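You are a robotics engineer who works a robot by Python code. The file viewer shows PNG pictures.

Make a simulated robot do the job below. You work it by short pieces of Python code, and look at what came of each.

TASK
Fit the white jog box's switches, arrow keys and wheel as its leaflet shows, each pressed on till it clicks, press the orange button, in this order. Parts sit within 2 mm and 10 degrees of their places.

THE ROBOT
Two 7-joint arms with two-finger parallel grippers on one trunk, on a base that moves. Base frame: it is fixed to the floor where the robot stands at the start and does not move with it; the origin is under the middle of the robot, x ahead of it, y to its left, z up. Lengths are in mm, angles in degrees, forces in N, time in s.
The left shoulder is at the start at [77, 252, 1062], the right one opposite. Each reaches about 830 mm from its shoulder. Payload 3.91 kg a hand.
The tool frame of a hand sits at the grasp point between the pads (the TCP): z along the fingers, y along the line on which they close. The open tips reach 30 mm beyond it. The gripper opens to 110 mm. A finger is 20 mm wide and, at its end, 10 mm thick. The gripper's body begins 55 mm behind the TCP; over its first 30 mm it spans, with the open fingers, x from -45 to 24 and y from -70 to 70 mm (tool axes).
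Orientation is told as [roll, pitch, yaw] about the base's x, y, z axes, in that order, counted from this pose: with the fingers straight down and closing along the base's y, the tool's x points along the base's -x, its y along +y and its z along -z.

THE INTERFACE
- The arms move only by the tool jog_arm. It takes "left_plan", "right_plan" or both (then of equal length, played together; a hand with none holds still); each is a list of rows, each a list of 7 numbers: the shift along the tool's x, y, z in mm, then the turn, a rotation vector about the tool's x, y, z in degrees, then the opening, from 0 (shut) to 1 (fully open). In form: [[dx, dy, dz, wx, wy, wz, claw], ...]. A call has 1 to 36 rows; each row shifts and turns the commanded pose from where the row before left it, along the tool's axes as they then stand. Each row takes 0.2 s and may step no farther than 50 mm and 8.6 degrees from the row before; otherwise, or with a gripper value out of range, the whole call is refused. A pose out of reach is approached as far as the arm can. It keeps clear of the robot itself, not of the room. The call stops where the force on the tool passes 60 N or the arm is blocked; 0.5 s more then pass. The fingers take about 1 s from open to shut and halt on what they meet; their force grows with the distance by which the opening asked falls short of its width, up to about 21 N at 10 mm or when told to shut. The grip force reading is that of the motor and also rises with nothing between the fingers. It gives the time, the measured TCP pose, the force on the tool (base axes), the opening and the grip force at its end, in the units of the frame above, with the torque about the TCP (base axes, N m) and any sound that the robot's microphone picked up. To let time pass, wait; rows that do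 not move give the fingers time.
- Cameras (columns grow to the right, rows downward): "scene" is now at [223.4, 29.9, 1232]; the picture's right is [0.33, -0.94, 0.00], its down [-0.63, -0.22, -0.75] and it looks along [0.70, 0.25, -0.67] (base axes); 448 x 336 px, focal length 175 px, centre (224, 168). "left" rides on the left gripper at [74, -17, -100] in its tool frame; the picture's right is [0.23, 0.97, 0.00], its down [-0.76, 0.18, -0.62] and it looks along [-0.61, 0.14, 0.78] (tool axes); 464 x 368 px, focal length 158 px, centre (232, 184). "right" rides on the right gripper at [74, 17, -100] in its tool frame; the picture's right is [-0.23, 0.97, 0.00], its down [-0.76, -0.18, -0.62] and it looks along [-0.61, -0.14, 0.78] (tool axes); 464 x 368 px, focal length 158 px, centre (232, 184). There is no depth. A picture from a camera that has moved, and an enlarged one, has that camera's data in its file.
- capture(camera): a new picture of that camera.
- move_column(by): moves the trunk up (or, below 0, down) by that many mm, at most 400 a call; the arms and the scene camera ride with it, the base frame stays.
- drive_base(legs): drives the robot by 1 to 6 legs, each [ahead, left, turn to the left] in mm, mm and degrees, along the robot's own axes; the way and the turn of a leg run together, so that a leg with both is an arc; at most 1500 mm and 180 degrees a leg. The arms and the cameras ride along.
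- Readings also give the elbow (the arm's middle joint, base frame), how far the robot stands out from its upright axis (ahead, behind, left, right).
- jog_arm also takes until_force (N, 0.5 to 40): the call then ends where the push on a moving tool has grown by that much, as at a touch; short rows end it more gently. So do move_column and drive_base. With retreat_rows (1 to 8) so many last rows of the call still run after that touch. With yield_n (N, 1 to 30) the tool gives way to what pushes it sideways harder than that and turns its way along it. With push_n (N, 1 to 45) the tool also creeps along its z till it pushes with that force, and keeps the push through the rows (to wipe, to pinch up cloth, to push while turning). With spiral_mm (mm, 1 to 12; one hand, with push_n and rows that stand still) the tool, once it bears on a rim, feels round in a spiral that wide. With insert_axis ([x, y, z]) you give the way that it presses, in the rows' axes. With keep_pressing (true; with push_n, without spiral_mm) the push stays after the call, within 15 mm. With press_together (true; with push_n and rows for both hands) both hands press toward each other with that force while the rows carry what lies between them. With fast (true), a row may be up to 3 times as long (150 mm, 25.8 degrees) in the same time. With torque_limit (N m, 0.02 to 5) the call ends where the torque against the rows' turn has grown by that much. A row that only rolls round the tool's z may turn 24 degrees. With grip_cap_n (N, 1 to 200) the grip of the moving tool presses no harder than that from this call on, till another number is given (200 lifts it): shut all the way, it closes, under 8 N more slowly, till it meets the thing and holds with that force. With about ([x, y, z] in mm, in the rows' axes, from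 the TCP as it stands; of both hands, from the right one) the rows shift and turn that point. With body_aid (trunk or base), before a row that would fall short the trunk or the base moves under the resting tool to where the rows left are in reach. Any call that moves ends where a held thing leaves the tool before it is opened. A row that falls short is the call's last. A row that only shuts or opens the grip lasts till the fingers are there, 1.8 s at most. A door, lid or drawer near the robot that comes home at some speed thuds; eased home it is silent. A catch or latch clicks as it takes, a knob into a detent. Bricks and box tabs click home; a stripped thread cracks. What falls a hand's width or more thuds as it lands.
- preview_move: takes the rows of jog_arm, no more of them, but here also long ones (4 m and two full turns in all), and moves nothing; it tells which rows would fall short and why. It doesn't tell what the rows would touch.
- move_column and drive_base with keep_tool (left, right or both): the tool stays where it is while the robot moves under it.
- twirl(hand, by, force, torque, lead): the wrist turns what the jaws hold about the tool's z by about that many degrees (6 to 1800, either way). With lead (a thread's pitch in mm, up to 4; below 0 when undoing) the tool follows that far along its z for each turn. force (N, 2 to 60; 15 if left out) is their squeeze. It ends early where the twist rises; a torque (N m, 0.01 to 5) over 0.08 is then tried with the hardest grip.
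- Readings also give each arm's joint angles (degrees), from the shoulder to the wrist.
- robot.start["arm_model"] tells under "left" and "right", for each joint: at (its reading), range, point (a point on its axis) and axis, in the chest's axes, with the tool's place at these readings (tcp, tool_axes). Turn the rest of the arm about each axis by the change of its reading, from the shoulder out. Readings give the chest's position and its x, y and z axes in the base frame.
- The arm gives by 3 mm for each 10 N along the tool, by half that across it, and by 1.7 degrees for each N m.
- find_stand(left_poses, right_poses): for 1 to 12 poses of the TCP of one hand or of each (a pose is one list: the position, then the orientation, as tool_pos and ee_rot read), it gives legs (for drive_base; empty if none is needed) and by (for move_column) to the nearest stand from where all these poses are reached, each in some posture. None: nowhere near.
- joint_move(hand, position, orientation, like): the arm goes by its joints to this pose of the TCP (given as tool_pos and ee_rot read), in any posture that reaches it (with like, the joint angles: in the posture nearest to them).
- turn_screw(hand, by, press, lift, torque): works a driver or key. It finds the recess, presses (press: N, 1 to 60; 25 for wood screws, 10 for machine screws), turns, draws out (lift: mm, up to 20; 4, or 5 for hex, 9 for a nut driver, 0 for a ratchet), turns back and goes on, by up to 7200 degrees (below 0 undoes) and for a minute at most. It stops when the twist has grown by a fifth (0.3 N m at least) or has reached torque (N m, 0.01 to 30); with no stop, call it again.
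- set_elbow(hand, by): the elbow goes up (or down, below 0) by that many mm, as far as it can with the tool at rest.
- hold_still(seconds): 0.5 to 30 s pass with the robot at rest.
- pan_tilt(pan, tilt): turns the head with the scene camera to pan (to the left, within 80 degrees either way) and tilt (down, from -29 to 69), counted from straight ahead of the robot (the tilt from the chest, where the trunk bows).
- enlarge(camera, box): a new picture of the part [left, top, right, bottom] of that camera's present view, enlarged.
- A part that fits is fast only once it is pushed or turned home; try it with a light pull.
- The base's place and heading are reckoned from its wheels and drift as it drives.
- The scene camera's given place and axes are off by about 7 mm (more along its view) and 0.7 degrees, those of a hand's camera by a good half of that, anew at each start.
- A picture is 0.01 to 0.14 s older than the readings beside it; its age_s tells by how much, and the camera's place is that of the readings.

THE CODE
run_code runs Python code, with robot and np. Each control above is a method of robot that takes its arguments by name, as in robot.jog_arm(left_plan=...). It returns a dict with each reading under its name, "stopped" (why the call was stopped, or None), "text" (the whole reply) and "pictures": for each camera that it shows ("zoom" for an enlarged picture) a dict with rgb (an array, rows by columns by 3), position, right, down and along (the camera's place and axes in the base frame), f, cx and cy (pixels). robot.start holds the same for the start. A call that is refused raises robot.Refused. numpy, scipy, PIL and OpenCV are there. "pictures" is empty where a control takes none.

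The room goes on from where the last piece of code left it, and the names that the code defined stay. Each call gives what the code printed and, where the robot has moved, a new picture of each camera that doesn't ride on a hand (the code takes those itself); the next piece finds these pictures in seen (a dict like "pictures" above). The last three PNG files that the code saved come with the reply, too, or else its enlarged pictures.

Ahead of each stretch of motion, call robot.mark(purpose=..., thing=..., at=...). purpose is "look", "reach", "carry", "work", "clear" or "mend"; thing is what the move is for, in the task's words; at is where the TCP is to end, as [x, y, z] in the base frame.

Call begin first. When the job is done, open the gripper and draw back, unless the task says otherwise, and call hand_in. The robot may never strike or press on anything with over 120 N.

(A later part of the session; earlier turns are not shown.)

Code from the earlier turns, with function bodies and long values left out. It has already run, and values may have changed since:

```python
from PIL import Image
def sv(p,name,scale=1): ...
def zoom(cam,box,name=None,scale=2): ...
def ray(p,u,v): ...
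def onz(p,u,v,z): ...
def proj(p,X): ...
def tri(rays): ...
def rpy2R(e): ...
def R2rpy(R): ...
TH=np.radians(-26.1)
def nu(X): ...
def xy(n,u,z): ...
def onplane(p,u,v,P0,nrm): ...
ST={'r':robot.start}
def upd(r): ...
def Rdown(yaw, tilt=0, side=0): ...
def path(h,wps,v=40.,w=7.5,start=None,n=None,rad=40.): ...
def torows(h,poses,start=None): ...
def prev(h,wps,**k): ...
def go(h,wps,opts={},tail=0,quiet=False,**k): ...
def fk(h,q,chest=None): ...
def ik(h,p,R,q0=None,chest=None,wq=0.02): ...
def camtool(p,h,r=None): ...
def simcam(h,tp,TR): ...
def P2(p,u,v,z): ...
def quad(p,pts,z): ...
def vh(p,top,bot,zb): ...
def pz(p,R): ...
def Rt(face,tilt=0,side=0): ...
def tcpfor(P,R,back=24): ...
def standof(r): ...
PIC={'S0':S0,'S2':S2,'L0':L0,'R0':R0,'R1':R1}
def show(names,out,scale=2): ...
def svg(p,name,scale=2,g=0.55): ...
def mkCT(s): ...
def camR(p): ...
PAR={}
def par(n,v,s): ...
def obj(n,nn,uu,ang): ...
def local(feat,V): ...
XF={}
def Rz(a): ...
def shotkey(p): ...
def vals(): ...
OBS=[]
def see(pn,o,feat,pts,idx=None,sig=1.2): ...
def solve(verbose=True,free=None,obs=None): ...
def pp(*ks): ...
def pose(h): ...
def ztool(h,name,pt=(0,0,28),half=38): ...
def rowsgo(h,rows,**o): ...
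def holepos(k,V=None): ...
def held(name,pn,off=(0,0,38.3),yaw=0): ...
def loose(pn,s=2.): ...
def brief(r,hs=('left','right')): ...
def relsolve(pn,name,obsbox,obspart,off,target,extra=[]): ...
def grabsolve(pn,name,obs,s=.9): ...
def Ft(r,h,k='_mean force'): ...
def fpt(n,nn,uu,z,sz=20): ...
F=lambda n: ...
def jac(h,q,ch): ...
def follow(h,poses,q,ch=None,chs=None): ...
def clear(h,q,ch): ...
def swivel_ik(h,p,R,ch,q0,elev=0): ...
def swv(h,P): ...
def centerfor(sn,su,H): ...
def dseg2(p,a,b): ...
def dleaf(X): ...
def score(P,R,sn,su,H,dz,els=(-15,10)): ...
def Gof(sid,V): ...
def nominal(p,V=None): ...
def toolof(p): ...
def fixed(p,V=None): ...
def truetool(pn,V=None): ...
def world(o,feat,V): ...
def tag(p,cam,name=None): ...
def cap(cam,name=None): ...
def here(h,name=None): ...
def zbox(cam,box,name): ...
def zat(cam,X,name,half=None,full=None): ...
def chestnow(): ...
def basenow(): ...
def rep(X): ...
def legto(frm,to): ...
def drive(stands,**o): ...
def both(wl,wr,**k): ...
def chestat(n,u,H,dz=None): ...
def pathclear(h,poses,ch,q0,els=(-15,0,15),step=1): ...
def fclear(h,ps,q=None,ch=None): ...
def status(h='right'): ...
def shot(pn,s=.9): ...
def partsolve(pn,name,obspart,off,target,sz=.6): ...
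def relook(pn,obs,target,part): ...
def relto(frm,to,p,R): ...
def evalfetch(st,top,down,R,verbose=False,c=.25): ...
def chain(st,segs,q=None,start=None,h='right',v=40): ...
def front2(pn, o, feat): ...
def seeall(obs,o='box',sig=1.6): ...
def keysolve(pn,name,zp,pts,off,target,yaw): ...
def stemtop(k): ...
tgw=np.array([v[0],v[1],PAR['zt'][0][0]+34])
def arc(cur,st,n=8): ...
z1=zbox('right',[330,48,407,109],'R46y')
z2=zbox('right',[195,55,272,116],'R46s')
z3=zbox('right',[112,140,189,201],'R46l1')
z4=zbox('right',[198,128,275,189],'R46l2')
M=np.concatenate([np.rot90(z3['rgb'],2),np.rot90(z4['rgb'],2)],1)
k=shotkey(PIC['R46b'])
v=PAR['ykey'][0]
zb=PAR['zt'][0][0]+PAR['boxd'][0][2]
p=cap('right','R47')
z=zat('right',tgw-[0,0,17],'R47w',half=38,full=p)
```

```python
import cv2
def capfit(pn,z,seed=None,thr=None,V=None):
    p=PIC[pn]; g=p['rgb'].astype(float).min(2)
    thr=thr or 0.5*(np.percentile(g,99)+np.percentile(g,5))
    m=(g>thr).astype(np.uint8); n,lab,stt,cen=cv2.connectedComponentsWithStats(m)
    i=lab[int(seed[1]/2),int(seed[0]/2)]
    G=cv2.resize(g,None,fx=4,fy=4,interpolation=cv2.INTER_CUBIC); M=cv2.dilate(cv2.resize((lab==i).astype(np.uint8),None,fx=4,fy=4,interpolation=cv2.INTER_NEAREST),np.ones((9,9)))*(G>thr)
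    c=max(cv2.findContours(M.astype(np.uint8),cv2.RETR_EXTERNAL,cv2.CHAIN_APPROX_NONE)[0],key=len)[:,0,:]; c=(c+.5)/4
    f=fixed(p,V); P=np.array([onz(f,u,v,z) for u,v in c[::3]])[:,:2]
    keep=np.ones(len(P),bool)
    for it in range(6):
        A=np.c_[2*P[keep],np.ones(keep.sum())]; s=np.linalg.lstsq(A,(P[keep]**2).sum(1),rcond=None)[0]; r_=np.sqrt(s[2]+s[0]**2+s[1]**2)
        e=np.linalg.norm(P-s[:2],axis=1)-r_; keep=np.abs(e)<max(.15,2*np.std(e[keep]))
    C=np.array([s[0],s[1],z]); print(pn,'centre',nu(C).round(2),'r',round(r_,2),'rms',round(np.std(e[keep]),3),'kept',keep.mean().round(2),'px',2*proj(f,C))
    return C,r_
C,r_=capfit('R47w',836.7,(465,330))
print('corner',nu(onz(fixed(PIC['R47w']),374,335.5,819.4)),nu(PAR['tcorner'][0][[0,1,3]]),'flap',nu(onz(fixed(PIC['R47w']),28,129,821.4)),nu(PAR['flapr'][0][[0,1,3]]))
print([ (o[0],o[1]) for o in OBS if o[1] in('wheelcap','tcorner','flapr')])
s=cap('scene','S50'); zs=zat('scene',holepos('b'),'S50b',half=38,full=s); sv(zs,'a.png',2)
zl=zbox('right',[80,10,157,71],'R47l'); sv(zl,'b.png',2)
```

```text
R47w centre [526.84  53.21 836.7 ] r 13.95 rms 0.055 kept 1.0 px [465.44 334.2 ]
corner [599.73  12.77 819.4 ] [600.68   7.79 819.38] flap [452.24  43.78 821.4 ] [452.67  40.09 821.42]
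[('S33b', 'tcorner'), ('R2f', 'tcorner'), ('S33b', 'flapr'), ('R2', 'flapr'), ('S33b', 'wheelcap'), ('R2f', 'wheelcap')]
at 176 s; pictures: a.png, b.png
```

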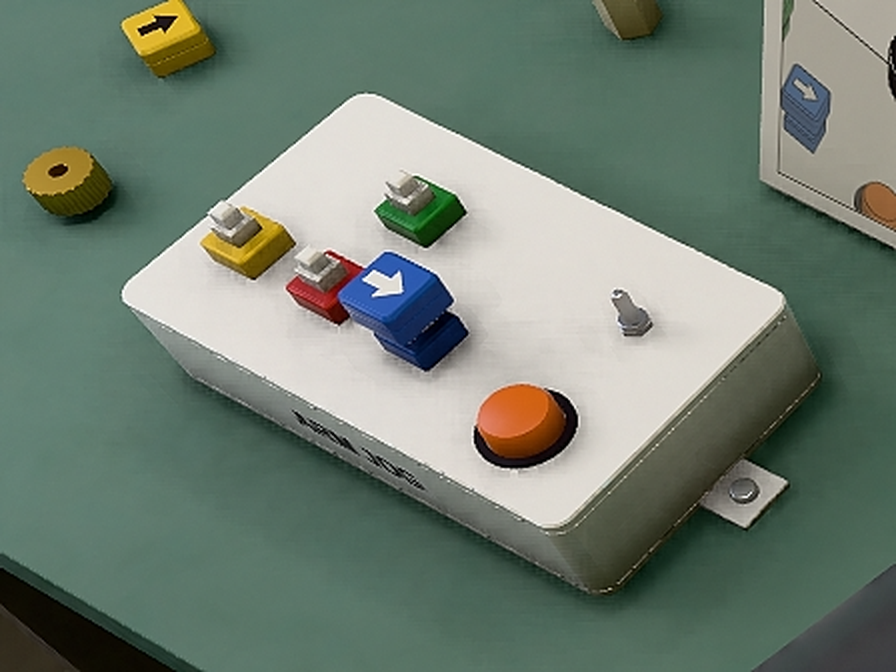

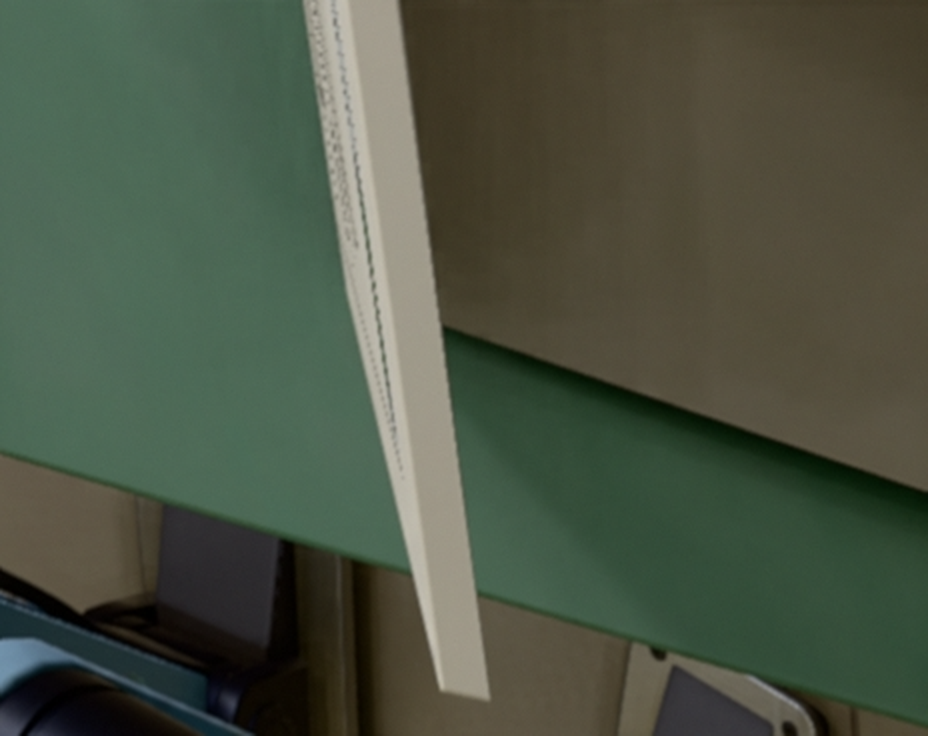

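```python
see('R47w','wheelcap','pt',[(465.4,334.2)],sig=.6); see('R47w','tcorner','pt',[(748,671)]); see('R47w','flapr','pt',[(56,258)]); see('R47l','leafBR','pt',[(347,290)],sig=2)
see('S50b','ykey','arrow',[(178,21),(157,14),(165,36),(139,27),(142,35)],sig=2)
ks=[shotkey(PIC['R47w']),shotkey(PIC['S50b'])]
solve(6,free=ks+['d_G5','wheelcap','tcorner','flapr'],obs=[o for o in OBS if shotkey(PIC[o[0]]) in ks or o[1] in('wheelcap','tcorner','flapr')])
print(PAR['d_G5'][0],PAR['d_G5'][1],np.round(basenow(),1)); v=PAR['wheelcap'][0]; print(nu(v[[0,1,3]]))
C,r_=capfit('R47w',836.7,(465,330))
print('leaf top',nu(onz(fixed(PIC['R47l']),220,344.5,1085)),nu(onz(fixed(PIC['R47l']),245,350,1083)))
tgw=C*[1,1,0]+[0,0,PAR['zt'][0][0]+34]
W=[(xy(524,38,1030),Rt(-60),.52),(tgw+[0,0,45],Rt(-60),.52)]
fclear('right',path('right',W+[(tgw,Rt(-60),.52)],v=30)); prev('right',W+[(tgw,Rt(-60),.52)],v=30)
```

```text
res px: [('R2f', 'pt', 0.8), ('R47w', 'pt', 0.1), ('R47w', 'pt', 0.2), ('R47w', 'pt', 1.1), ('R47l', 'pt', 4.9), ('S50b', 'arrow', 2.7)]
[-0.33 -1.99 -0.07 -2.8 ] [-0.14  0.05  0.17 -1.18] [-167.7 -192.8   77.8]
[528.48  48.56 836.25]
R47w centre [528.52  48.57 836.7 ] r 13.89 rms 0.054 kept 1.0 px [465.44 334.2 ]
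leaf top [ 412.65   40.43 1085.  ] [ 414.99   40.27 1083.  ]
leaf [104, 98, 85, 62, 48, 49, 48, 61, 62, 52, 48, 48] cuff 
wall [21, 22, 22, 23, 24, 23, 22, 21, 20, 20, 20, 20] rail 
end [ 57.  72. -72.  66. -92.  65. -51.] [ 402. -202. 1174.] err 0.1 swivel 13
12 rows: every row is in reach
at 176 s; pictures: scene
```

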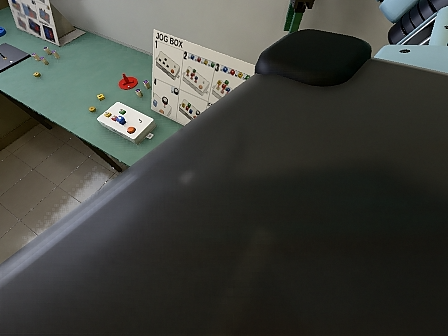

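```python
robot.mark(purpose='reach',thing='wheel',at=rep(tgw))
W=[(xy(524,38,1030),Rt(-60),.52),(tgw+[0,0,24],Rt(-60),.52)]
r=go('right',W,v=32)
status('right')
p=cap('right','R48'); svg(p,'a.png',2,.7)
z=zat('right',tgw-[0,0,17],'R48w',half=50,full=p); svg(z,'b.png',2,.7)
```

```text
t 178.2 stopped: None
right [702.7, 4.1, 883.0] [-0.3, 0.2, -86.2] F [-0.3, 0.0, -0.1] mean None T [-0.01, 0.01, 0.0] w 57.5 0.0 J [56.4, 74.1, -67.4, 68.2, -93.2, 69.1, -49.7] E [477.0, -175.8, 1183.6]
TCP [529.3  49.  879.5] face -60.1 leaf 50 cuff wall 18 rail elbow [ 405. -208. 1180.] swivel 10
at 178 s; pictures: scene, a.png, b.png
```

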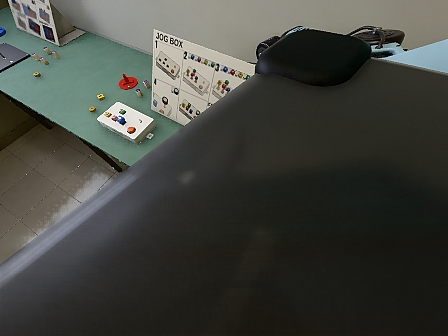

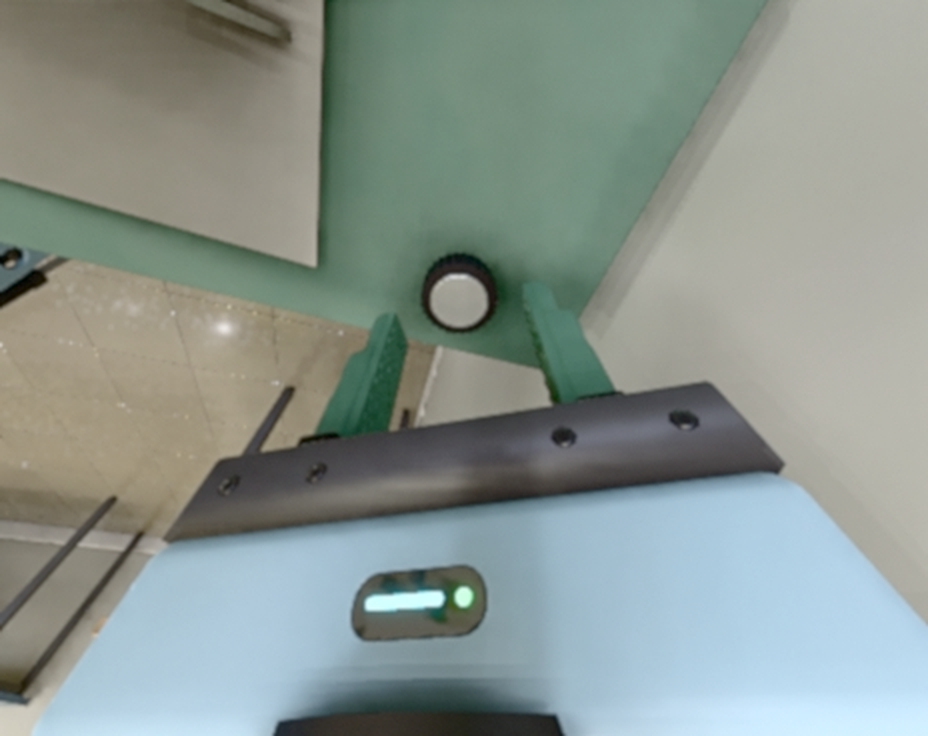

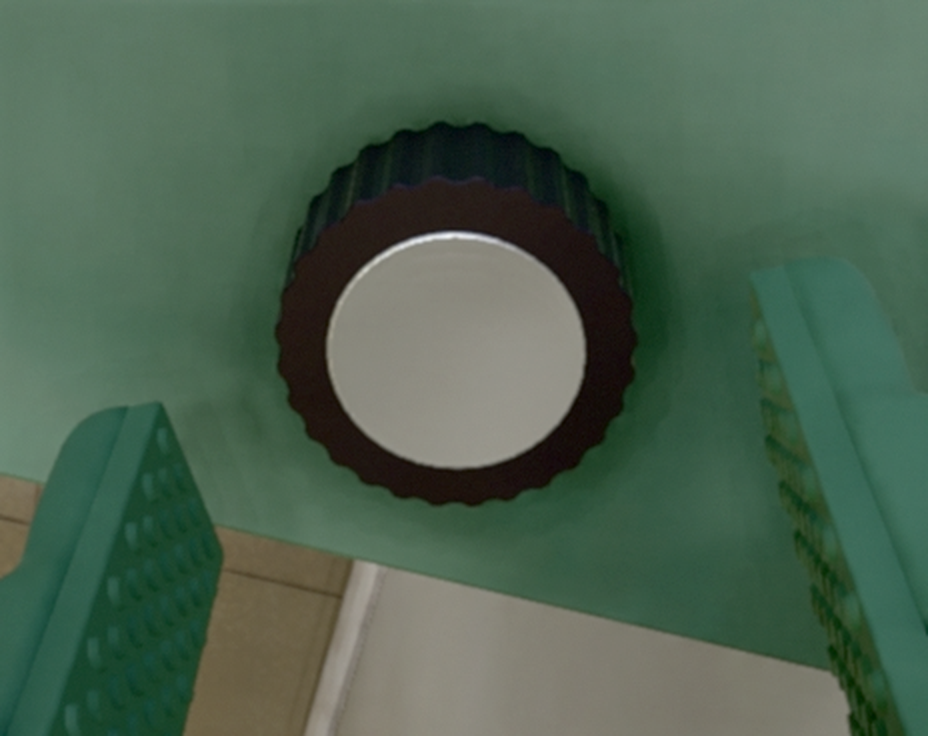

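```python
for zz in (835,836.7,838):
    C,r_=capfit('R48w',zz,(456,350),thr=85)
    tp,R=truetool('R48w'); print('   in tool',R.T@(C-tp))
f=fixed(PIC['R48w'])
# outer rim (top) and bottom rim
for zz in (835.5,836.7):
    P=np.array([onz(f,u/2,v/2,zz) for u,v in [(276,335),(638,340),(438,505),(474,506),(443,177),(479,177),(289,400),(626,405),(358,203),(560,206)]])
    print(np.linalg.norm(P[:,:2]-C[:2],axis=1).round(1))
for zz in (818,819.9,821.5):
    P=np.array([onz(f,u/2,v/2,zz) for u,v in [(441,122),(481,123),(400,131),(520,132),(362,148),(556,150)]])
    print(zz,np.linalg.norm(P[:,:2]-C[:2],axis=1).round(1))
```

```text
R48w centre [527.56  48.73 835.  ] r 13.9 rms 0.073 kept 0.98 px [456.05 356.13]
   in tool [ 0.58 -1.4  44.52]
R48w centre [527.34  49.58 836.7 ] r 13.74 rms 0.072 kept 0.98 px [456.05 356.13]
   in tool [ 1.41 -1.18 42.82]
R48w centre [527.18  50.22 838.  ] r 13.61 rms 0.071 kept 0.98 px [456.05 356.13]
   in tool [ 2.05 -1.01 41.52]
[19.4 19.6 20.5 20.6 18.5 18.6 19.8 20.1 18.6 18.8]
[19.3 19.5 19.7 19.8 18.9 19.1 19.4 19.8 18.9 19.1]
818 [18.1 18.1 18.2 18.3 18.5 18.5]
819.9 [18.7 18.7 18.7 18.9 19.  19. ]
821.5 [19.3 19.3 19.2 19.4 19.4 19.4]
at 178 s; pictures: none, as the robot has not moved
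```

```python
robot.mark(purpose='reach',thing='wheel',at=rep(tgw))
r=rowsgo('right',[[0.6,-0.8,13,0,0,0,.47],[0.3,-0.4,10,0,0,0,.44],[0,0,4,0,0,0,.42],[0,0,0,0,0,0,0]],grip_cap_n=200)
p=cap('right','R49'); z=ztool('right','R49w',(0,0,22),50); svg(z,'a.png',2,.7)
```

```text
t 179.9 stopped: None
right [699.8, 6.0, 854.0] [0.0, 0.1, -86.2] F [0.0, 0.5, 0.0] mean None T [-0.01, 0.0, 0.0] w 39.0 20.8 J [57.1, 72.3, -71.9, 66.1, -92.1, 64.9, -49.8] E [476.5, -165.6, 1177.0]
at 180 s; pictures: scene, a.png
```

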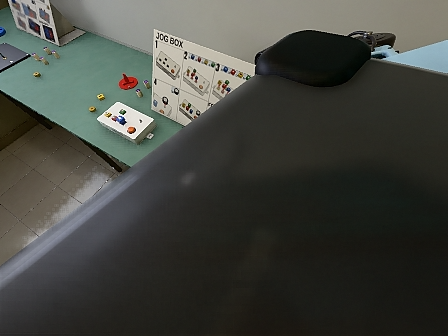

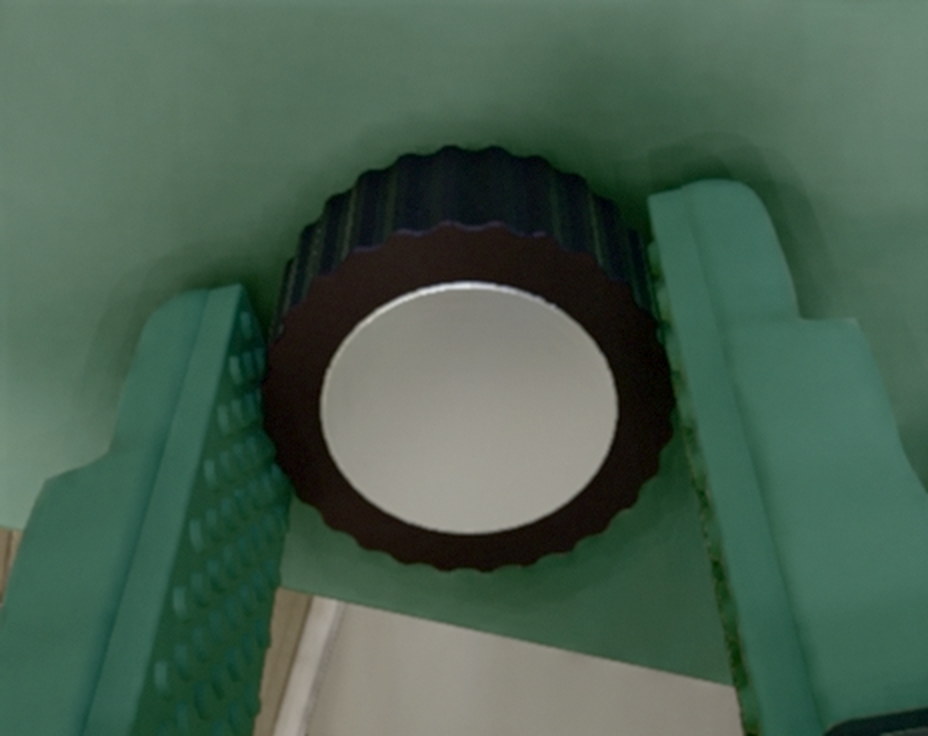

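```python
tp,R=pose('right')
W=[(tp+[0,0,70],R,0),(xy(505,-30,1000),Rt(-60),0)]
q=fclear('right',path('right',W,v=32))
F=(-225,260,10); M_=(-300,0,45)
for s in arc(basenow(),M_,6)+arc(M_,F,6)[1:]:
    ch=chestat(*s); L,Wl,E=clear('right',q,ch); Ll,_,El=clear('left',ST['r']['left_joint angles'],ch)
    print(np.round(s),'leg',round(np.hypot(s[0]-56,s[1]-40)),'tcp',nu(fk('right',q,ch)[0]).round(0),'leaf',round(L[0]),L[1],'wall',round(Wl[0]),Wl[1],'| left tcp',nu(fk('left',ST['r']['left_joint angles'],ch)[0]).round(0),El.round(0),round(Ll[0]))
print(robot.start['arm_model']['left'])
print(ST['r']['left_joint angles'])
```

```text
leaf [46, 48, 58, 63, 53, 44, 42, 42] cam 
wall [22, 22, 23, 26, 32, 38, 42, 43] rail 
end [ 62.  98. -69.  95. -87.  75. -44.] [ 404. -310. 1270.] err 0.1 swivel 14
[-168. -193.   78.] leg 323 tcp [ 508.  -27. 1005.] leaf 47 cam wall 40 rail | left tcp [-338.  197. 1225.] [-608.  142. 1275.] 687
[-203. -161.   71.] leg 328 tcp [ 488.  -74. 1005.] leaf 46 cam wall 60 rail | left tcp [-327.  246. 1225.] [-601.  222. 1275.] 678
[-234. -125.   65.] leg 334 tcp [ 462. -118. 1005.] leaf 65 cam wall 86 rail | left tcp [-311.  293. 1225.] [-586.  301. 1275.] 665
[-261.  -86.   58.] leg 341 tcp [ 431. -158. 1005.] leaf 95 cam wall 118 rail | left tcp [-289.  338. 1225.] [-562.  378. 1275.] 647
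[-283.  -44.   52.] leg 349 tcp [ 396. -195. 1005.] leaf 131 cam wall 154 rail | left tcp [-263.  381. 1225.] [-529.  451. 1275.] 624
[-300.    0.   45.] leg 358 tcp [ 357. -228. 1005.] leaf 168 cam wall 194 rail | left tcp [-231.  420. 1225.] [-488.  520. 1275.] 598
[-298.   55.   38.] leg 354 tcp [ 327. -251. 1005.] leaf 198 cam wall 222 rail | left tcp [-179.  463. 1225.] [-421.  594. 1275.] 553
[-289.  109.   31.] leg 352 tcp [ 294. -271. 1005.] leaf 227 cam wall 255 rail | left tcp [-121.  500. 1225.] [-346.  659. 1275.] 504
[-274.  162.   24.] leg 352 tcp [ 258. -286. 1005.] leaf 255 cam wall 283 cam | left tcp [ -60.  529. 1225.] [-263.  715. 1275.] 454
[-253.  212.   17.] leg 353 tcp [ 221. -297. 1005.] leaf 281 cam wall 312 cam | left tcp [   5.  551. 1225.] [-174.  760. 1275.] 402
[-225.  260.   10.] leg 357 tcp [ 183. -304. 1005.] leaf 306 cam wall 343 cam | left tcp [  72.  564. 1225.] [ -81.  794. 1275.] 349
{'at': [140.73, 31.9, -72.98, 92.52, -71.46, 115.16, -112.75], 'range': [[-66.0, 170.0], [-23.0, 147.0], [-147.0, 147.0], [2.0, 144.0], [-164.0, 164.0], [-115.0, 115.0], [-172.0, 172.0]], 'point': [[20.0, 182.0, 0.0], [20.0, 252.0, 0.0], [73.7, 304.8, 65.6], [201.6, 403.5, 236.0], [224.7, 336.2, 310.3], [239.2, 162.0, 424.5], [268.6, 162.0, 378.0]], 'axis': [[0.0, -1.0, 0.0], [-0.7742, 0.0, 0.6329], [-0.5374, -0.5284, -0.6573], [0.8382, -0.2485, -0.4855], [-0.0694, 0.8343, -0.547], [0.7794, 0.3876, 0.4923], [-0.5341, 0.0002, 0.8454]], 'slides': [False, False, False, False, False, False, False], 'tcp': [340.7, 161.9, 263.9], 'tool_axes': [[-0.8454, -0.0009, -0.5341], [-0.0007, 1.0, -0.0006], [0.5341, -0.0002, -0.8454]]}
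[100.0, 52.9, -60.5, 121.2, -72.6, 115.3, -77.6]
at 180 s; pictures: none, as the robot has not moved
```

```python
tp,R=pose('right')
W=[(tp+[0,0,70],R,0),(xy(510,-35,1000),Rt(-60),0)]
robot.mark(purpose='carry',thing='wheel',at=rep(W[-1][0]))
r=go('right',W,v=32)
if not r['stopped'] and r['right_grip_width']>35:
    robot.mark(purpose='reach',thing='red arrow key',at=rep(xy(55,178,852)))
    r=drive([M_,F]); brief(r)
status('right');status('left')
p=cap('left','L50'); svg(p,'a.png',2,.7)
z=ztool('right','R50w',(0,0,22),50); svg(z,'b.png',2,.7)
```

```text
t 181.9 stopped: None
right [645.4, -64.7, 998.5] [0.0, 0.1, -86.2] F [0.5, 0.5, -0.7] mean None T [0.02, -0.02, 0.0] w 39.0 20.5 J [60.1, 98.1, -67.7, 95.0, -86.1, 73.4, -44.8] E [429.9, -270.0, 1274.5]
legs [[107.0, 211.0, -33.0], [190.0, 199.0, -35.0]] -> [-218.2  267.1    9.5] None None
t 186.5 stopped: None
left [522.1, 666.4, 1222.2] [0.0, 0.0, 13.7] F [-0.4, 0.5, 0.4] mean None T [-0.01, 0.0, 0.01] w 43.0 0.0 J [100.0, 52.9, -60.5, 121.2, -72.6, 115.3, -77.6] E [490.4, 939.4, 1272.4]
right [231.5, -163.0, 998.3] [0.0, 0.0, -154.3] F [-0.6, -0.3, 0.1] mean None T [0.01, -0.03, -0.02] w 39.0 21.1 J [60.1, 98.1, -67.7, 95.0, -86.1, 73.4, -44.8] E [-36.7, -35.4, 1274.9]
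TCP [ 179.4 -306.9  996.8] face -128.1 leaf 307 cam wall 347 cam elbow [-118. -313. 1271.] swivel 15
TCP [  74.4  563.8 1219.6] face 39.6 leaf 344 tip wall 479 rail elbow [ -76.  797. 1271.] swivel -17
at 186 s; pictures: scene, a.png, b.png
```

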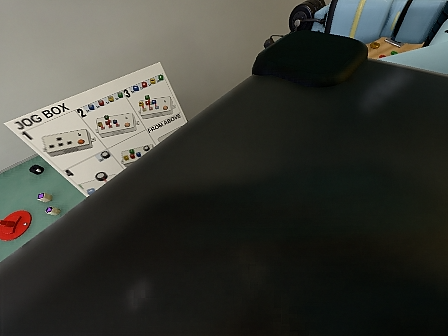

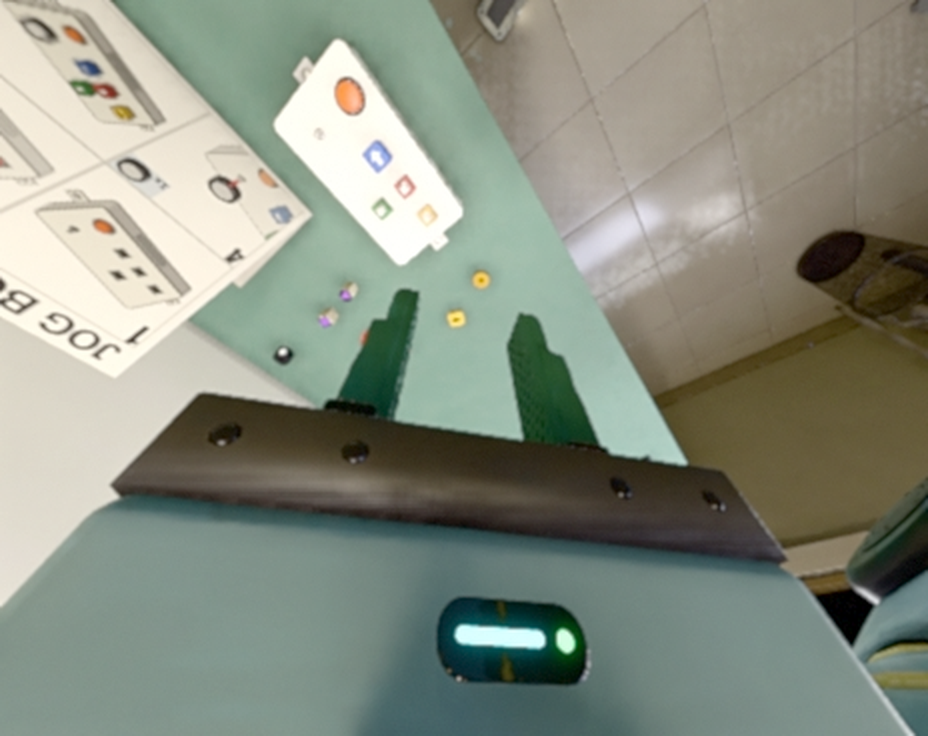

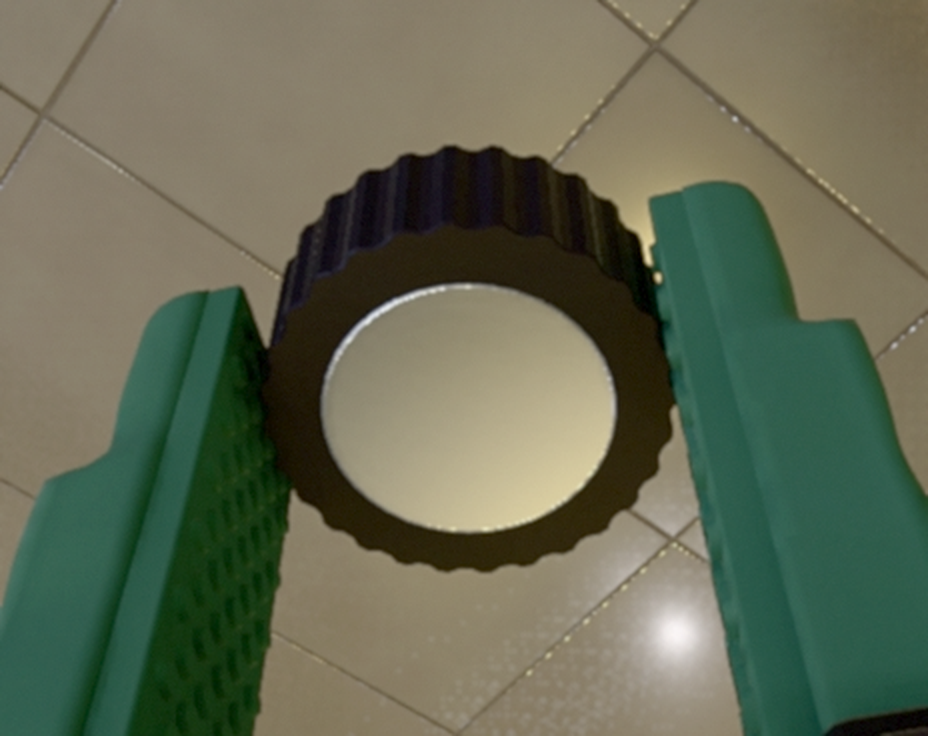

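```python
z=zbox('left',[160,62,237,123],'L50b'); sv(z,'a.png',2)
z=zbox('left',[190,120,267,181],'L50y'); sv(z,'b.png',2)
z=zbox('left',[115,55,192,116],'L50s'); sv(z,'c.png',2)
```

```text
at 186 s; pictures: a.png, b.png, c.png
```

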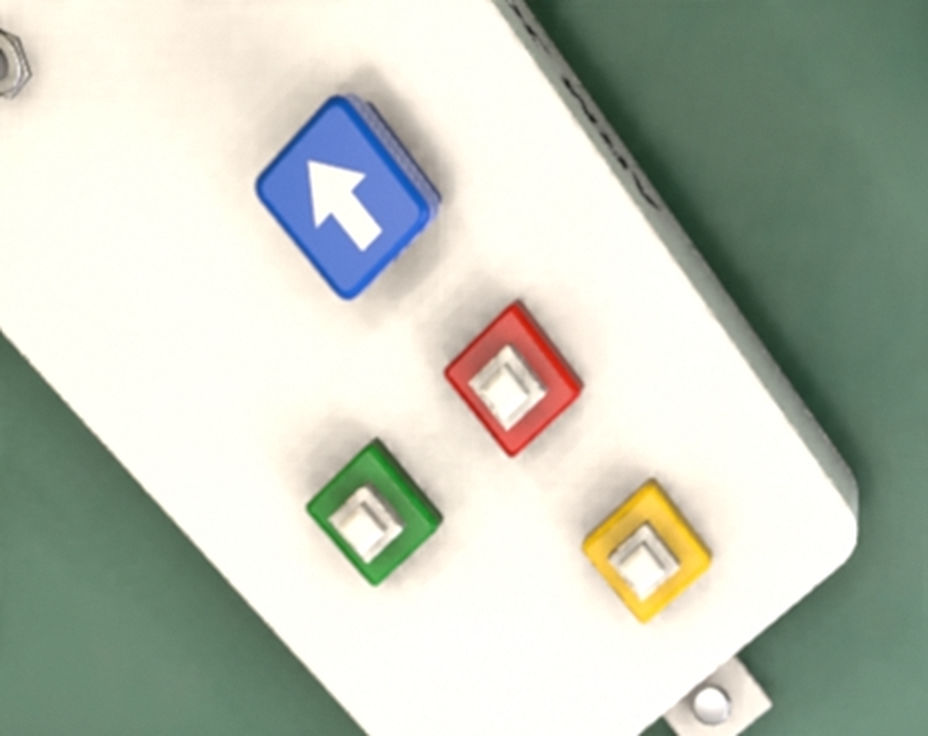

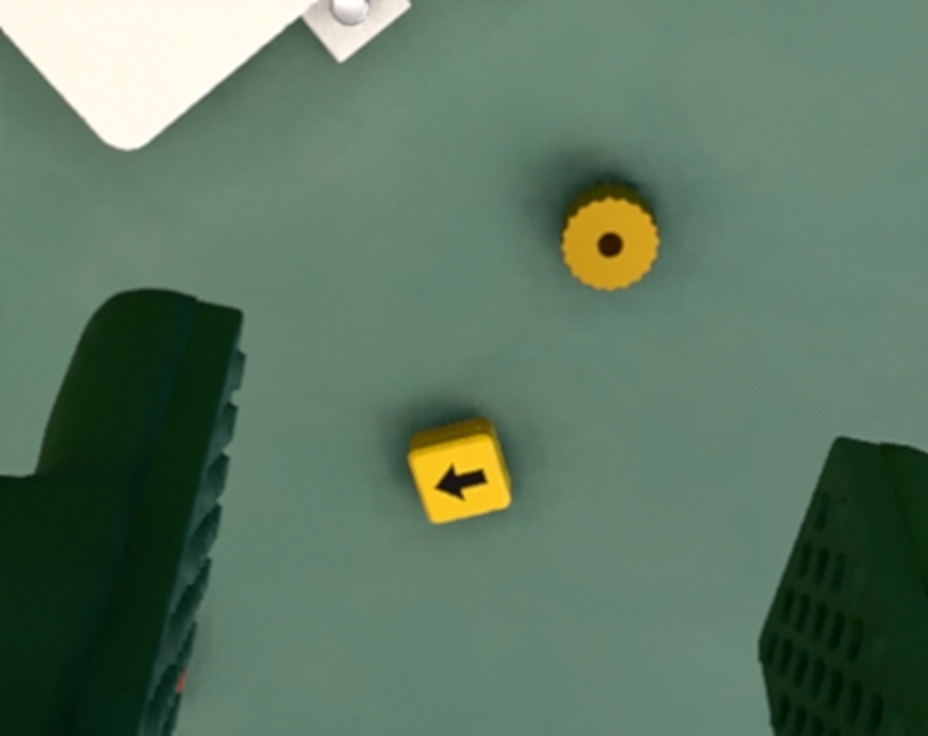

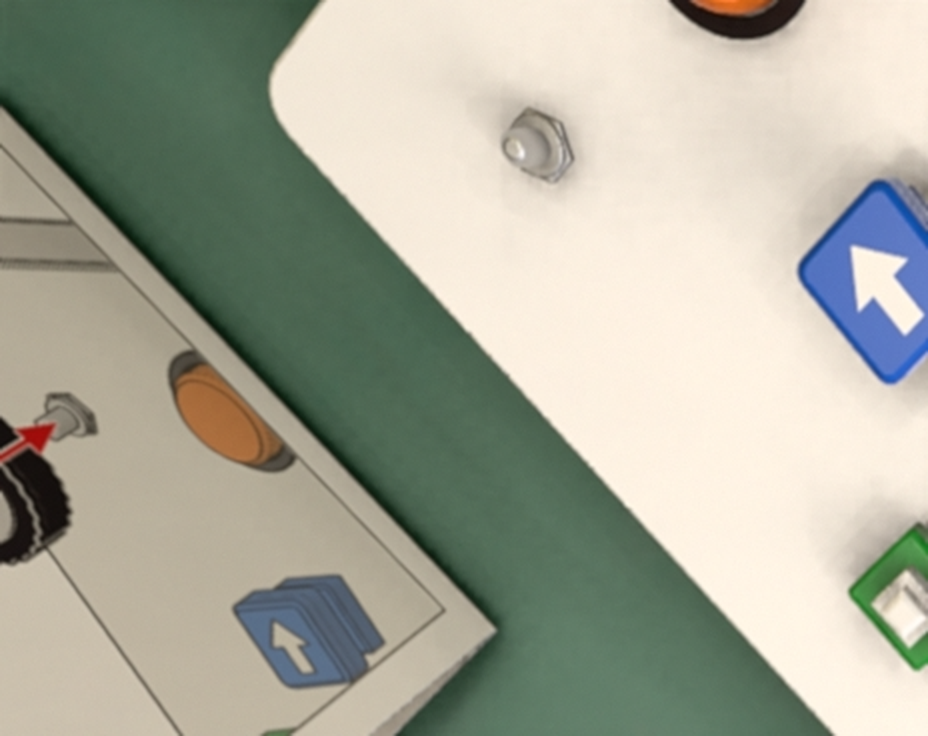

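```python
loose('L50b',1.)
see('L50b','box','colr',[(507,348),(542,390),(506,429),(469,386)],sig=1.6)
see('L50b','box','colg',[(365,488),(400,528),(365,563),(329,522)],sig=1.6)
see('L50b','box','coly',[(645,523),(678,566),(642,602),(609,560)],sig=1.6)
see('L50y','ykey','arrow',[(435,487),(452,465),(464,500),(483,469),(487,482)])
see('L50s','leafBL','pt',[(497,630)],sig=2)
k=shotkey(PIC['L50b'])
solve(5,free=[k,'d_G6','ykey'],obs=[o for o in OBS if shotkey(PIC[o[0]])==k or o[1]=='ykey'])
print(PAR['d_G6'][0],PAR['d_G6'][1],np.round(basenow(),1),PAR[k][0])
for kk in ['rkey','gkey','ykey']:
    v=PAR[kk][0]; print(kk,nu([v[0],v[1],0]).round(1),round(v[2]-np.degrees(TH),1))
print('box ang',PAR['box'][0][2]-np.degrees(TH))
X,e=tri([ray(fixed(PIC['R21s']),245,233.5),ray(fixed(PIC['R46s']),235,275.5),ray(fixed(PIC['L50s']),257,73.5)]); print('shaft tip',nu(X),e)
X,e=tri([ray(fixed(PIC['R21s']),245,233.5),ray(fixed(PIC['R46s']),235,275.5),ray(fixed(PIC['L50s']),257,73.5),ray(fixed(PIC['S50b']),308.5,146)]); print('shaft tip',nu(X),e)
def keyxy(kk,dz): v=PAR[kk][0]; return np.array([v[0],v[1],PAR['zt'][0][0]+dz])
def keyang(kk): return PAR[kk][0][2]-np.degrees(TH)
BA=PAR['box'][0][2]-np.degrees(TH)
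H_=np.array([0,0,1.])
st=basenow(); q=ST['r']['left_joint angles']
for kk,sw,tgt in [('rkey','r',180),('gkey','g',0),('ykey','y',90)]:
    for fp in ([90,270] if sw!='g' else [0,180]):
        fg=fp-((tgt-keyang(kk)+180)%360-180)
        print(kk,'grip face',round(fg),'place',fp)
        chain(st,[('pick',[(keyxy(kk,150),Rt(fg)),(keyxy(kk,32.5),Rt(fg))]),('place',[(keyxy(kk,120),Rt(fg)),(stemtop(sw)+H_*60,Rt(fp)),(stemtop(sw)+H_*27,Rt(fp))])],q=q,h='left')
```

```text
res px: [('L50b', 'colr', 2.0), ('L50b', 'colg', 1.8), ('L50b', 'coly', 1.2), ('L50y', 'arrow', 1.5), ('L50s', 'pt', 1.6)]
[-2.49  1.79 -0.12 -2.07] [ 0.17 -2.17 -0.07 -2.8 ] [-222.3  269.5    9.5] [ 0.02  0.45 -0.57 -0.14  0.    0.  ]
rkey [ 56.3 177.9   0. ] -108.8
gkey [57.3 86.4  0. ] 141.8
ykey [207.  722.1   0. ] -21.9
box ang 0.3922510346385337
shaft tip [170.51 418.92 874.51] [0.2, 0.1, 0.3]
shaft tip [170.64 418.97 874.82] [0.1, 0.1, 0.5, 0.6]
rkey grip face 161 place 90
(np.float64(-222.30885205953956), np.float64(269.4603361995759), np.float64(9.483434995452903)) shoulder [-250.  519. 1255.]
    pick leaf 152 cam wall 450 cam err 0.1 [  72.  -10. -103.   87. -117.   81.   74.] [  44.  480. 1102.]
    place leaf 140 tip wall 424 rail err 0.1 [  88.   43. -105.  112. -106.   72.  -27.] [ -30.  764. 1198.]
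rkey grip face 341 place 270
(np.float64(-222.30885205953956), np.float64(269.4603361995759), np.float64(9.483434995452903)) shoulder [-250.  519. 1255.]
    pick leaf 186 rail wall 473 cuff err 0.1 [  71.  -10. -103.   87. -117.   82. -106.] [  44.  481. 1101.]
    place leaf 145 tip wall 439 rail err 32.9 [ 117.   23. -147.  120. -116.   41. -169.] [  33.  681. 1331.]
gkey grip face 142 place 0
(np.float64(-222.30885205953956), np.float64(269.4603361995759), np.float64(9.483434995452903)) shoulder [-250.  519. 1255.]
    pick leaf 131 cam wall 401 cam err 84.8 [  74.  -20.  -93.   69. -107.   91.   51.] [  43.  423. 1128.]
    place leaf 104 tip wall 395 wrist err 76.4 [  91.   38. -107.  102. -101.   70. -122.] [  -8.  745. 1208.]
gkey grip face 322 place 180
(np.float64(-222.30885205953956), np.float64(269.4603361995759), np.float64(9.483434995452903)) shoulder [-250.  519. 1255.]
    pick leaf 161 tip wall 446 wrist err 81.7 [  72.  -20.  -92.   68. -109.   92. -129.] [  40.  423. 1120.]
    place leaf 165 tip wall 451 cuff err 385.5 [ 122.  -14. -147.  144.  -78.   57. -171.] [  65.  475. 1358.]
ykey grip face -22 place 90
(np.float64(-222.30885205953956), np.float64(269.4603361995759), np.float64(9.483434995452903)) shoulder [-250.  519. 1255.]
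    pick leaf 236 tip wall 372 rail err 161.8 [  77.   58.  -70.   96. -102.   82. -167.] [-109.  815. 1192.]
    place leaf 157 rail wall 360 rail err 152.2 [  62.   48.  -72.  111. -116.   89.  -40.] [ -91.  778. 1116.]
ykey grip face 158 place 270
(np.float64(-222.30885205953956), np.float64(269.4603361995759), np.float64(9.483434995452903)) shoulder [-250.  519. 1255.]
    pick leaf 212 rail wall 300 cam err 0.1 [  67.   49.  -77.   75. -107.   74.   -5.] [ -82.  781. 1135.]
    place leaf 157 rail wall 300 cam err 0.2 [  61.   48.  -71.  111. -116.   89.  140.] [ -92.  777. 1113.]
at 186 s; pictures: none, as the robot has not moved
```

```python
def prevlong(h,wps,start=None):
    rows=torows(h,[(a,b,.3) for a,b in wps]); r=robot.preview_move(**{h+'_plan':rows}); print(len(rows),'rows:',r['text'][:900]); return r
seq=[(keyxy('rkey',150),Rt(161)),(keyxy('rkey',32.5),Rt(161)),(keyxy('rkey',120),Rt(161)),(stemtop('r')+H_*60,Rt(90)),(stemtop('r')+H_*27,Rt(90)),(stemtop('r')+H_*80,Rt(90)),
 (keyxy('gkey',100),Rt(142)),(keyxy('gkey',32.5),Rt(142)),(keyxy('gkey',120),Rt(142)),(stemtop('g')+H_*70,Rt(0)),(stemtop('g')+H_*27,Rt(0))]
prevlong('left',seq)
```

```text
11 rows: left hand would fall short: row 7, 8, 9, 10 (row 7: the arm would meet the robot's body; short by 43.0 mm and 5.0 degrees; another posture of the arm reaches the last pose; with body_aid the robot looks for a place from which the rows are in reach)
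at 186 s; pictures: scene
```

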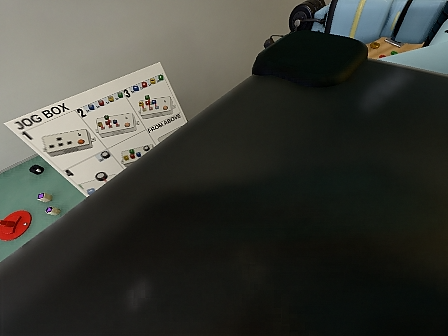

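```python
SH=X.copy()
cur=basenow()
def prevat(st,h,wps):
    rows=torows(h,[relto(cur,st,a,b)+(.3,) for a,b in wps]); r=robot.preview_move(**{h+'_plan':rows}); return r['text'][:200]
seqL=[(keyxy('rkey',150),Rt(161)),(keyxy('rkey',32.5),Rt(161)),(keyxy('rkey',120),Rt(161)),(stemtop('r')+H_*60,Rt(90)),(stemtop('r')+H_*27,Rt(90)),(stemtop('r')+H_*80,Rt(90)),
 (keyxy('gkey',100),Rt(142)),(keyxy('gkey',32.5),Rt(142)),(keyxy('gkey',120),Rt(142)),(stemtop('g')+H_*70,Rt(0)),(stemtop('g')+H_*27,Rt(0))]
seqR=[(xy(120,200,980),Rt(-60)),(SH+H_*70,Rt(-10)),(SH+H_*20,Rt(-10))]
for st in [(-260,200,10),(-280,210,10),(-280,190,15),(-300,200,10),(-260,180,20)]:
    print(st,'leg',round(np.hypot(st[0]-56,st[1]-40))); print('  L',prevat(st,'left',seqL)); print('  R',prevat(st,'right',seqR))
```

```text
(-260, 200, 10) leg 354
  L every row is in reach
  R right hand would fall short: row 2, 3 (row 2: the arm would meet the robot's body; short by 4.0 mm and 1.0 degrees; the last pose is in reach with the trunk moved by -50.0 mm; with body_aid the robot 
(-280, 210, 10) leg 377
  L every row is in reach
  R right hand would fall short: row 3 (row 3: the arm would meet the robot's body; short by 47.0 mm and 0.0 degrees; the last pose is in reach with the trunk moved by -50.0 mm; with body_aid the robot lo
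(-280, 190, 15) leg 368
  L left hand would fall short: row 8 (row 8: the arm would meet the robot's body; short by 35.0 mm and 0.0 degrees; another posture of the arm reaches the last pose; with body_aid the robot looks for a p
  R right hand would fall short: row 3 (row 3: the arm would meet the robot's body; short by 8.0 mm and 0.0 degrees; another posture of the arm reaches the last pose; with body_aid the robot looks for a p
(-300, 200, 10) leg 390
  L every row is in reach
  R right hand would fall short: row 2, 3 (row 2: the arm would meet the robot's body; short by 21.0 mm and 5.0 degrees; the last pose is in reach with the trunk moved by -100.0 mm; with body_aid the robo
(-260, 180, 20) leg 346
  L left hand would fall short: row 7, 8, 9 (row 7: the arm would meet the robot's body; short by 12.0 mm and 1.0 degrees; another posture of the arm reaches the last pose; with body_aid the robot looks f
  R every row is in reach
at 186 s; pictures: scene
```

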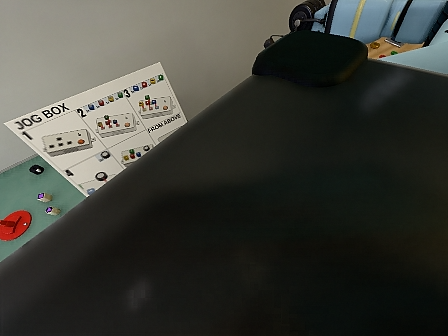

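```python
fg=keyang('ykey')+90; fp=180+BA
tg=keyxy('ykey',32.5)
W=[(tg+H_*120,Rt(fg),.38),(tg+H_*24,Rt(fg),.38)]
q=fclear('left',path('left',W,v=40))
chain(basenow(),[('pick',[(tg,Rt(fg))]),('place',[(tg+H_*90,Rt(fg+15)),(stemtop('y')+H_*70,Rt(fp)),(stemtop('y')+H_*27,Rt(fp))])],q=q,h='left')
prevlong('left',[(a,b) for a,b,c in W]+[(tg,Rt(fg)),(tg+H_*90,Rt(fg+15)),(stemtop('y')+H_*70,Rt(fp)),(stemtop('y')+H_*27,Rt(fp))])
for pn in ['R23g','R24g','R25g','R25a']: svg(PIC[pn],pn+'.png',1,.8)
M=np.concatenate([np.concatenate([PIC[a]['rgb'] for a in row],1) for row in (['R24g','R25a','R25b'],['R26a','R28a','R31a'])],0); Image.fromarray(M).save('a.png')
```

```text
leaf [341, 321, 301, 285, 271, 256, 245, 239, 232, 219, 206, 202] cam 
wall [478, 461, 443, 425, 407, 389, 372, 355, 344, 341, 341, 341] rail 
end [  69.   49.  -75.   77. -107.   78.  -95.] [ -87.  782. 1140.] err 0.2 swivel -5
(np.float64(-222.30885205953956), np.float64(269.4603361995759), np.float64(9.483434995452903)) shoulder [-250.  519. 1255.]
    pick leaf 194 cam wall 337 rail err 0.2 [  67.   49.  -76.   75. -108.   75.  -95.] [ -82.  781. 1133.]
    place leaf 159 tip wall 341 rail err 0.3 [  60.   48.  -70.  111. -117.   90.   50.] [ -92.  776. 1111.]
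6 rows: every row is in reach
at 186 s; pictures: scene, R25g.png, R25a.png, a.png
```

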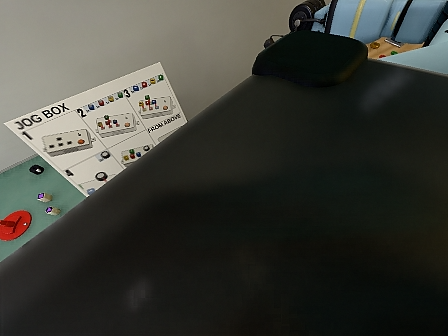

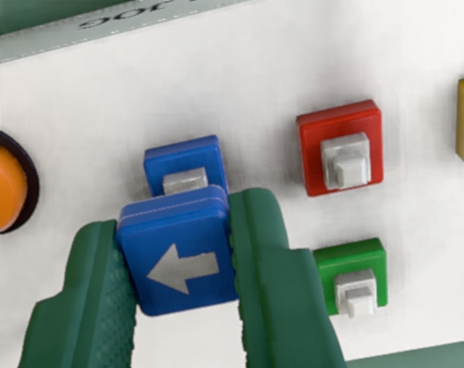

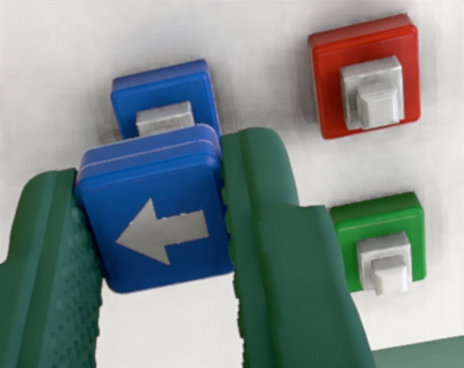

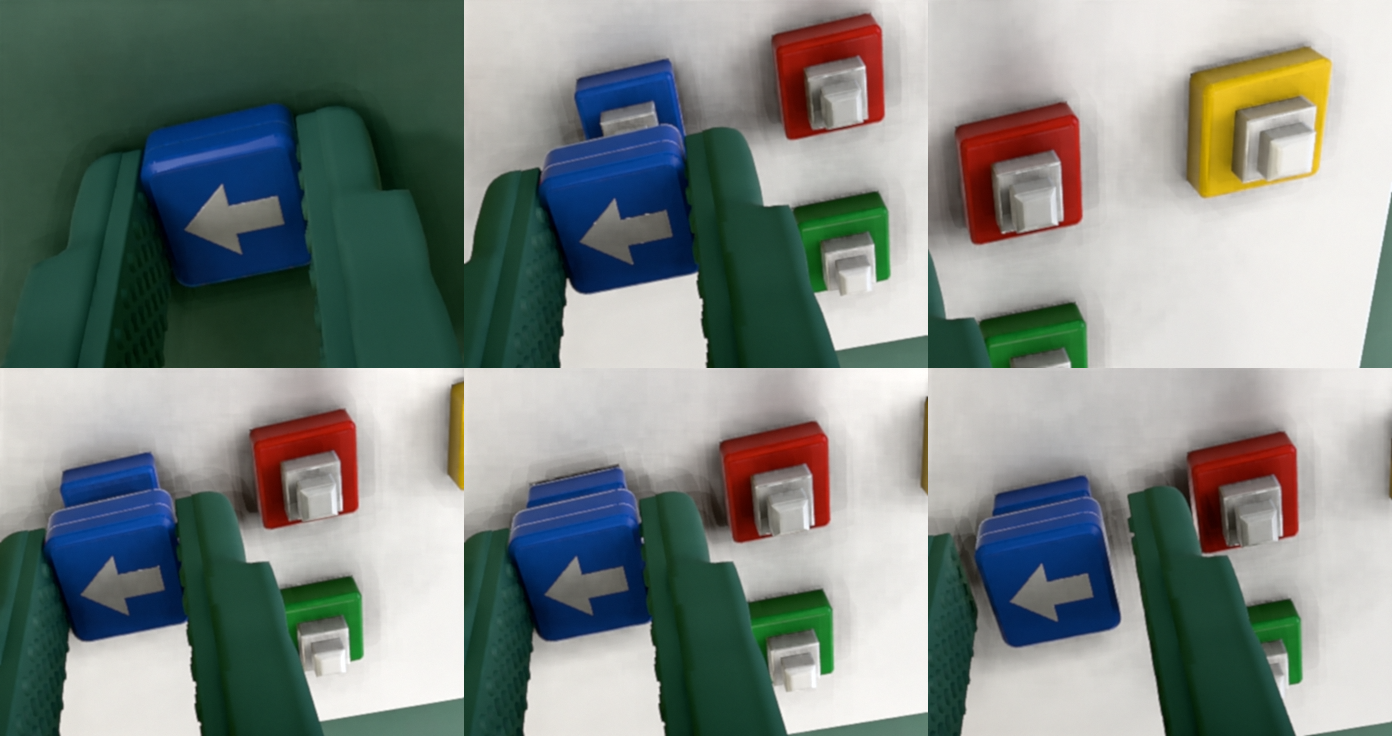

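```python
robot.mark(purpose='reach',thing='yellow arrow key',at=rep(tg))
r=go('left',[(tg+H_*120,Rt(fg),.36),(tg+H_*20,Rt(fg),.36)],v=42)
p=cap('left','L51'); svg(p,'a.png',2,.7)
z=zat('left',keyxy('ykey',10),'L51k',half=38,full=p); svg(z,'b.png',2,.8)
```

```text
t 189.3 stopped: None
left [712.6, 747.9, 874.3] [0.0, 0.2, 42.0] F [0.0, -0.5, 0.6] mean None T [0.0, 0.0, 0.0] w 40.0 0.1 J [75.4, 49.6, -86.3, 75.4, -101.1, 72.6, -94.7] E [480.8, 928.4, 1163.2]
at 189 s; pictures: scene, a.png, b.png
```

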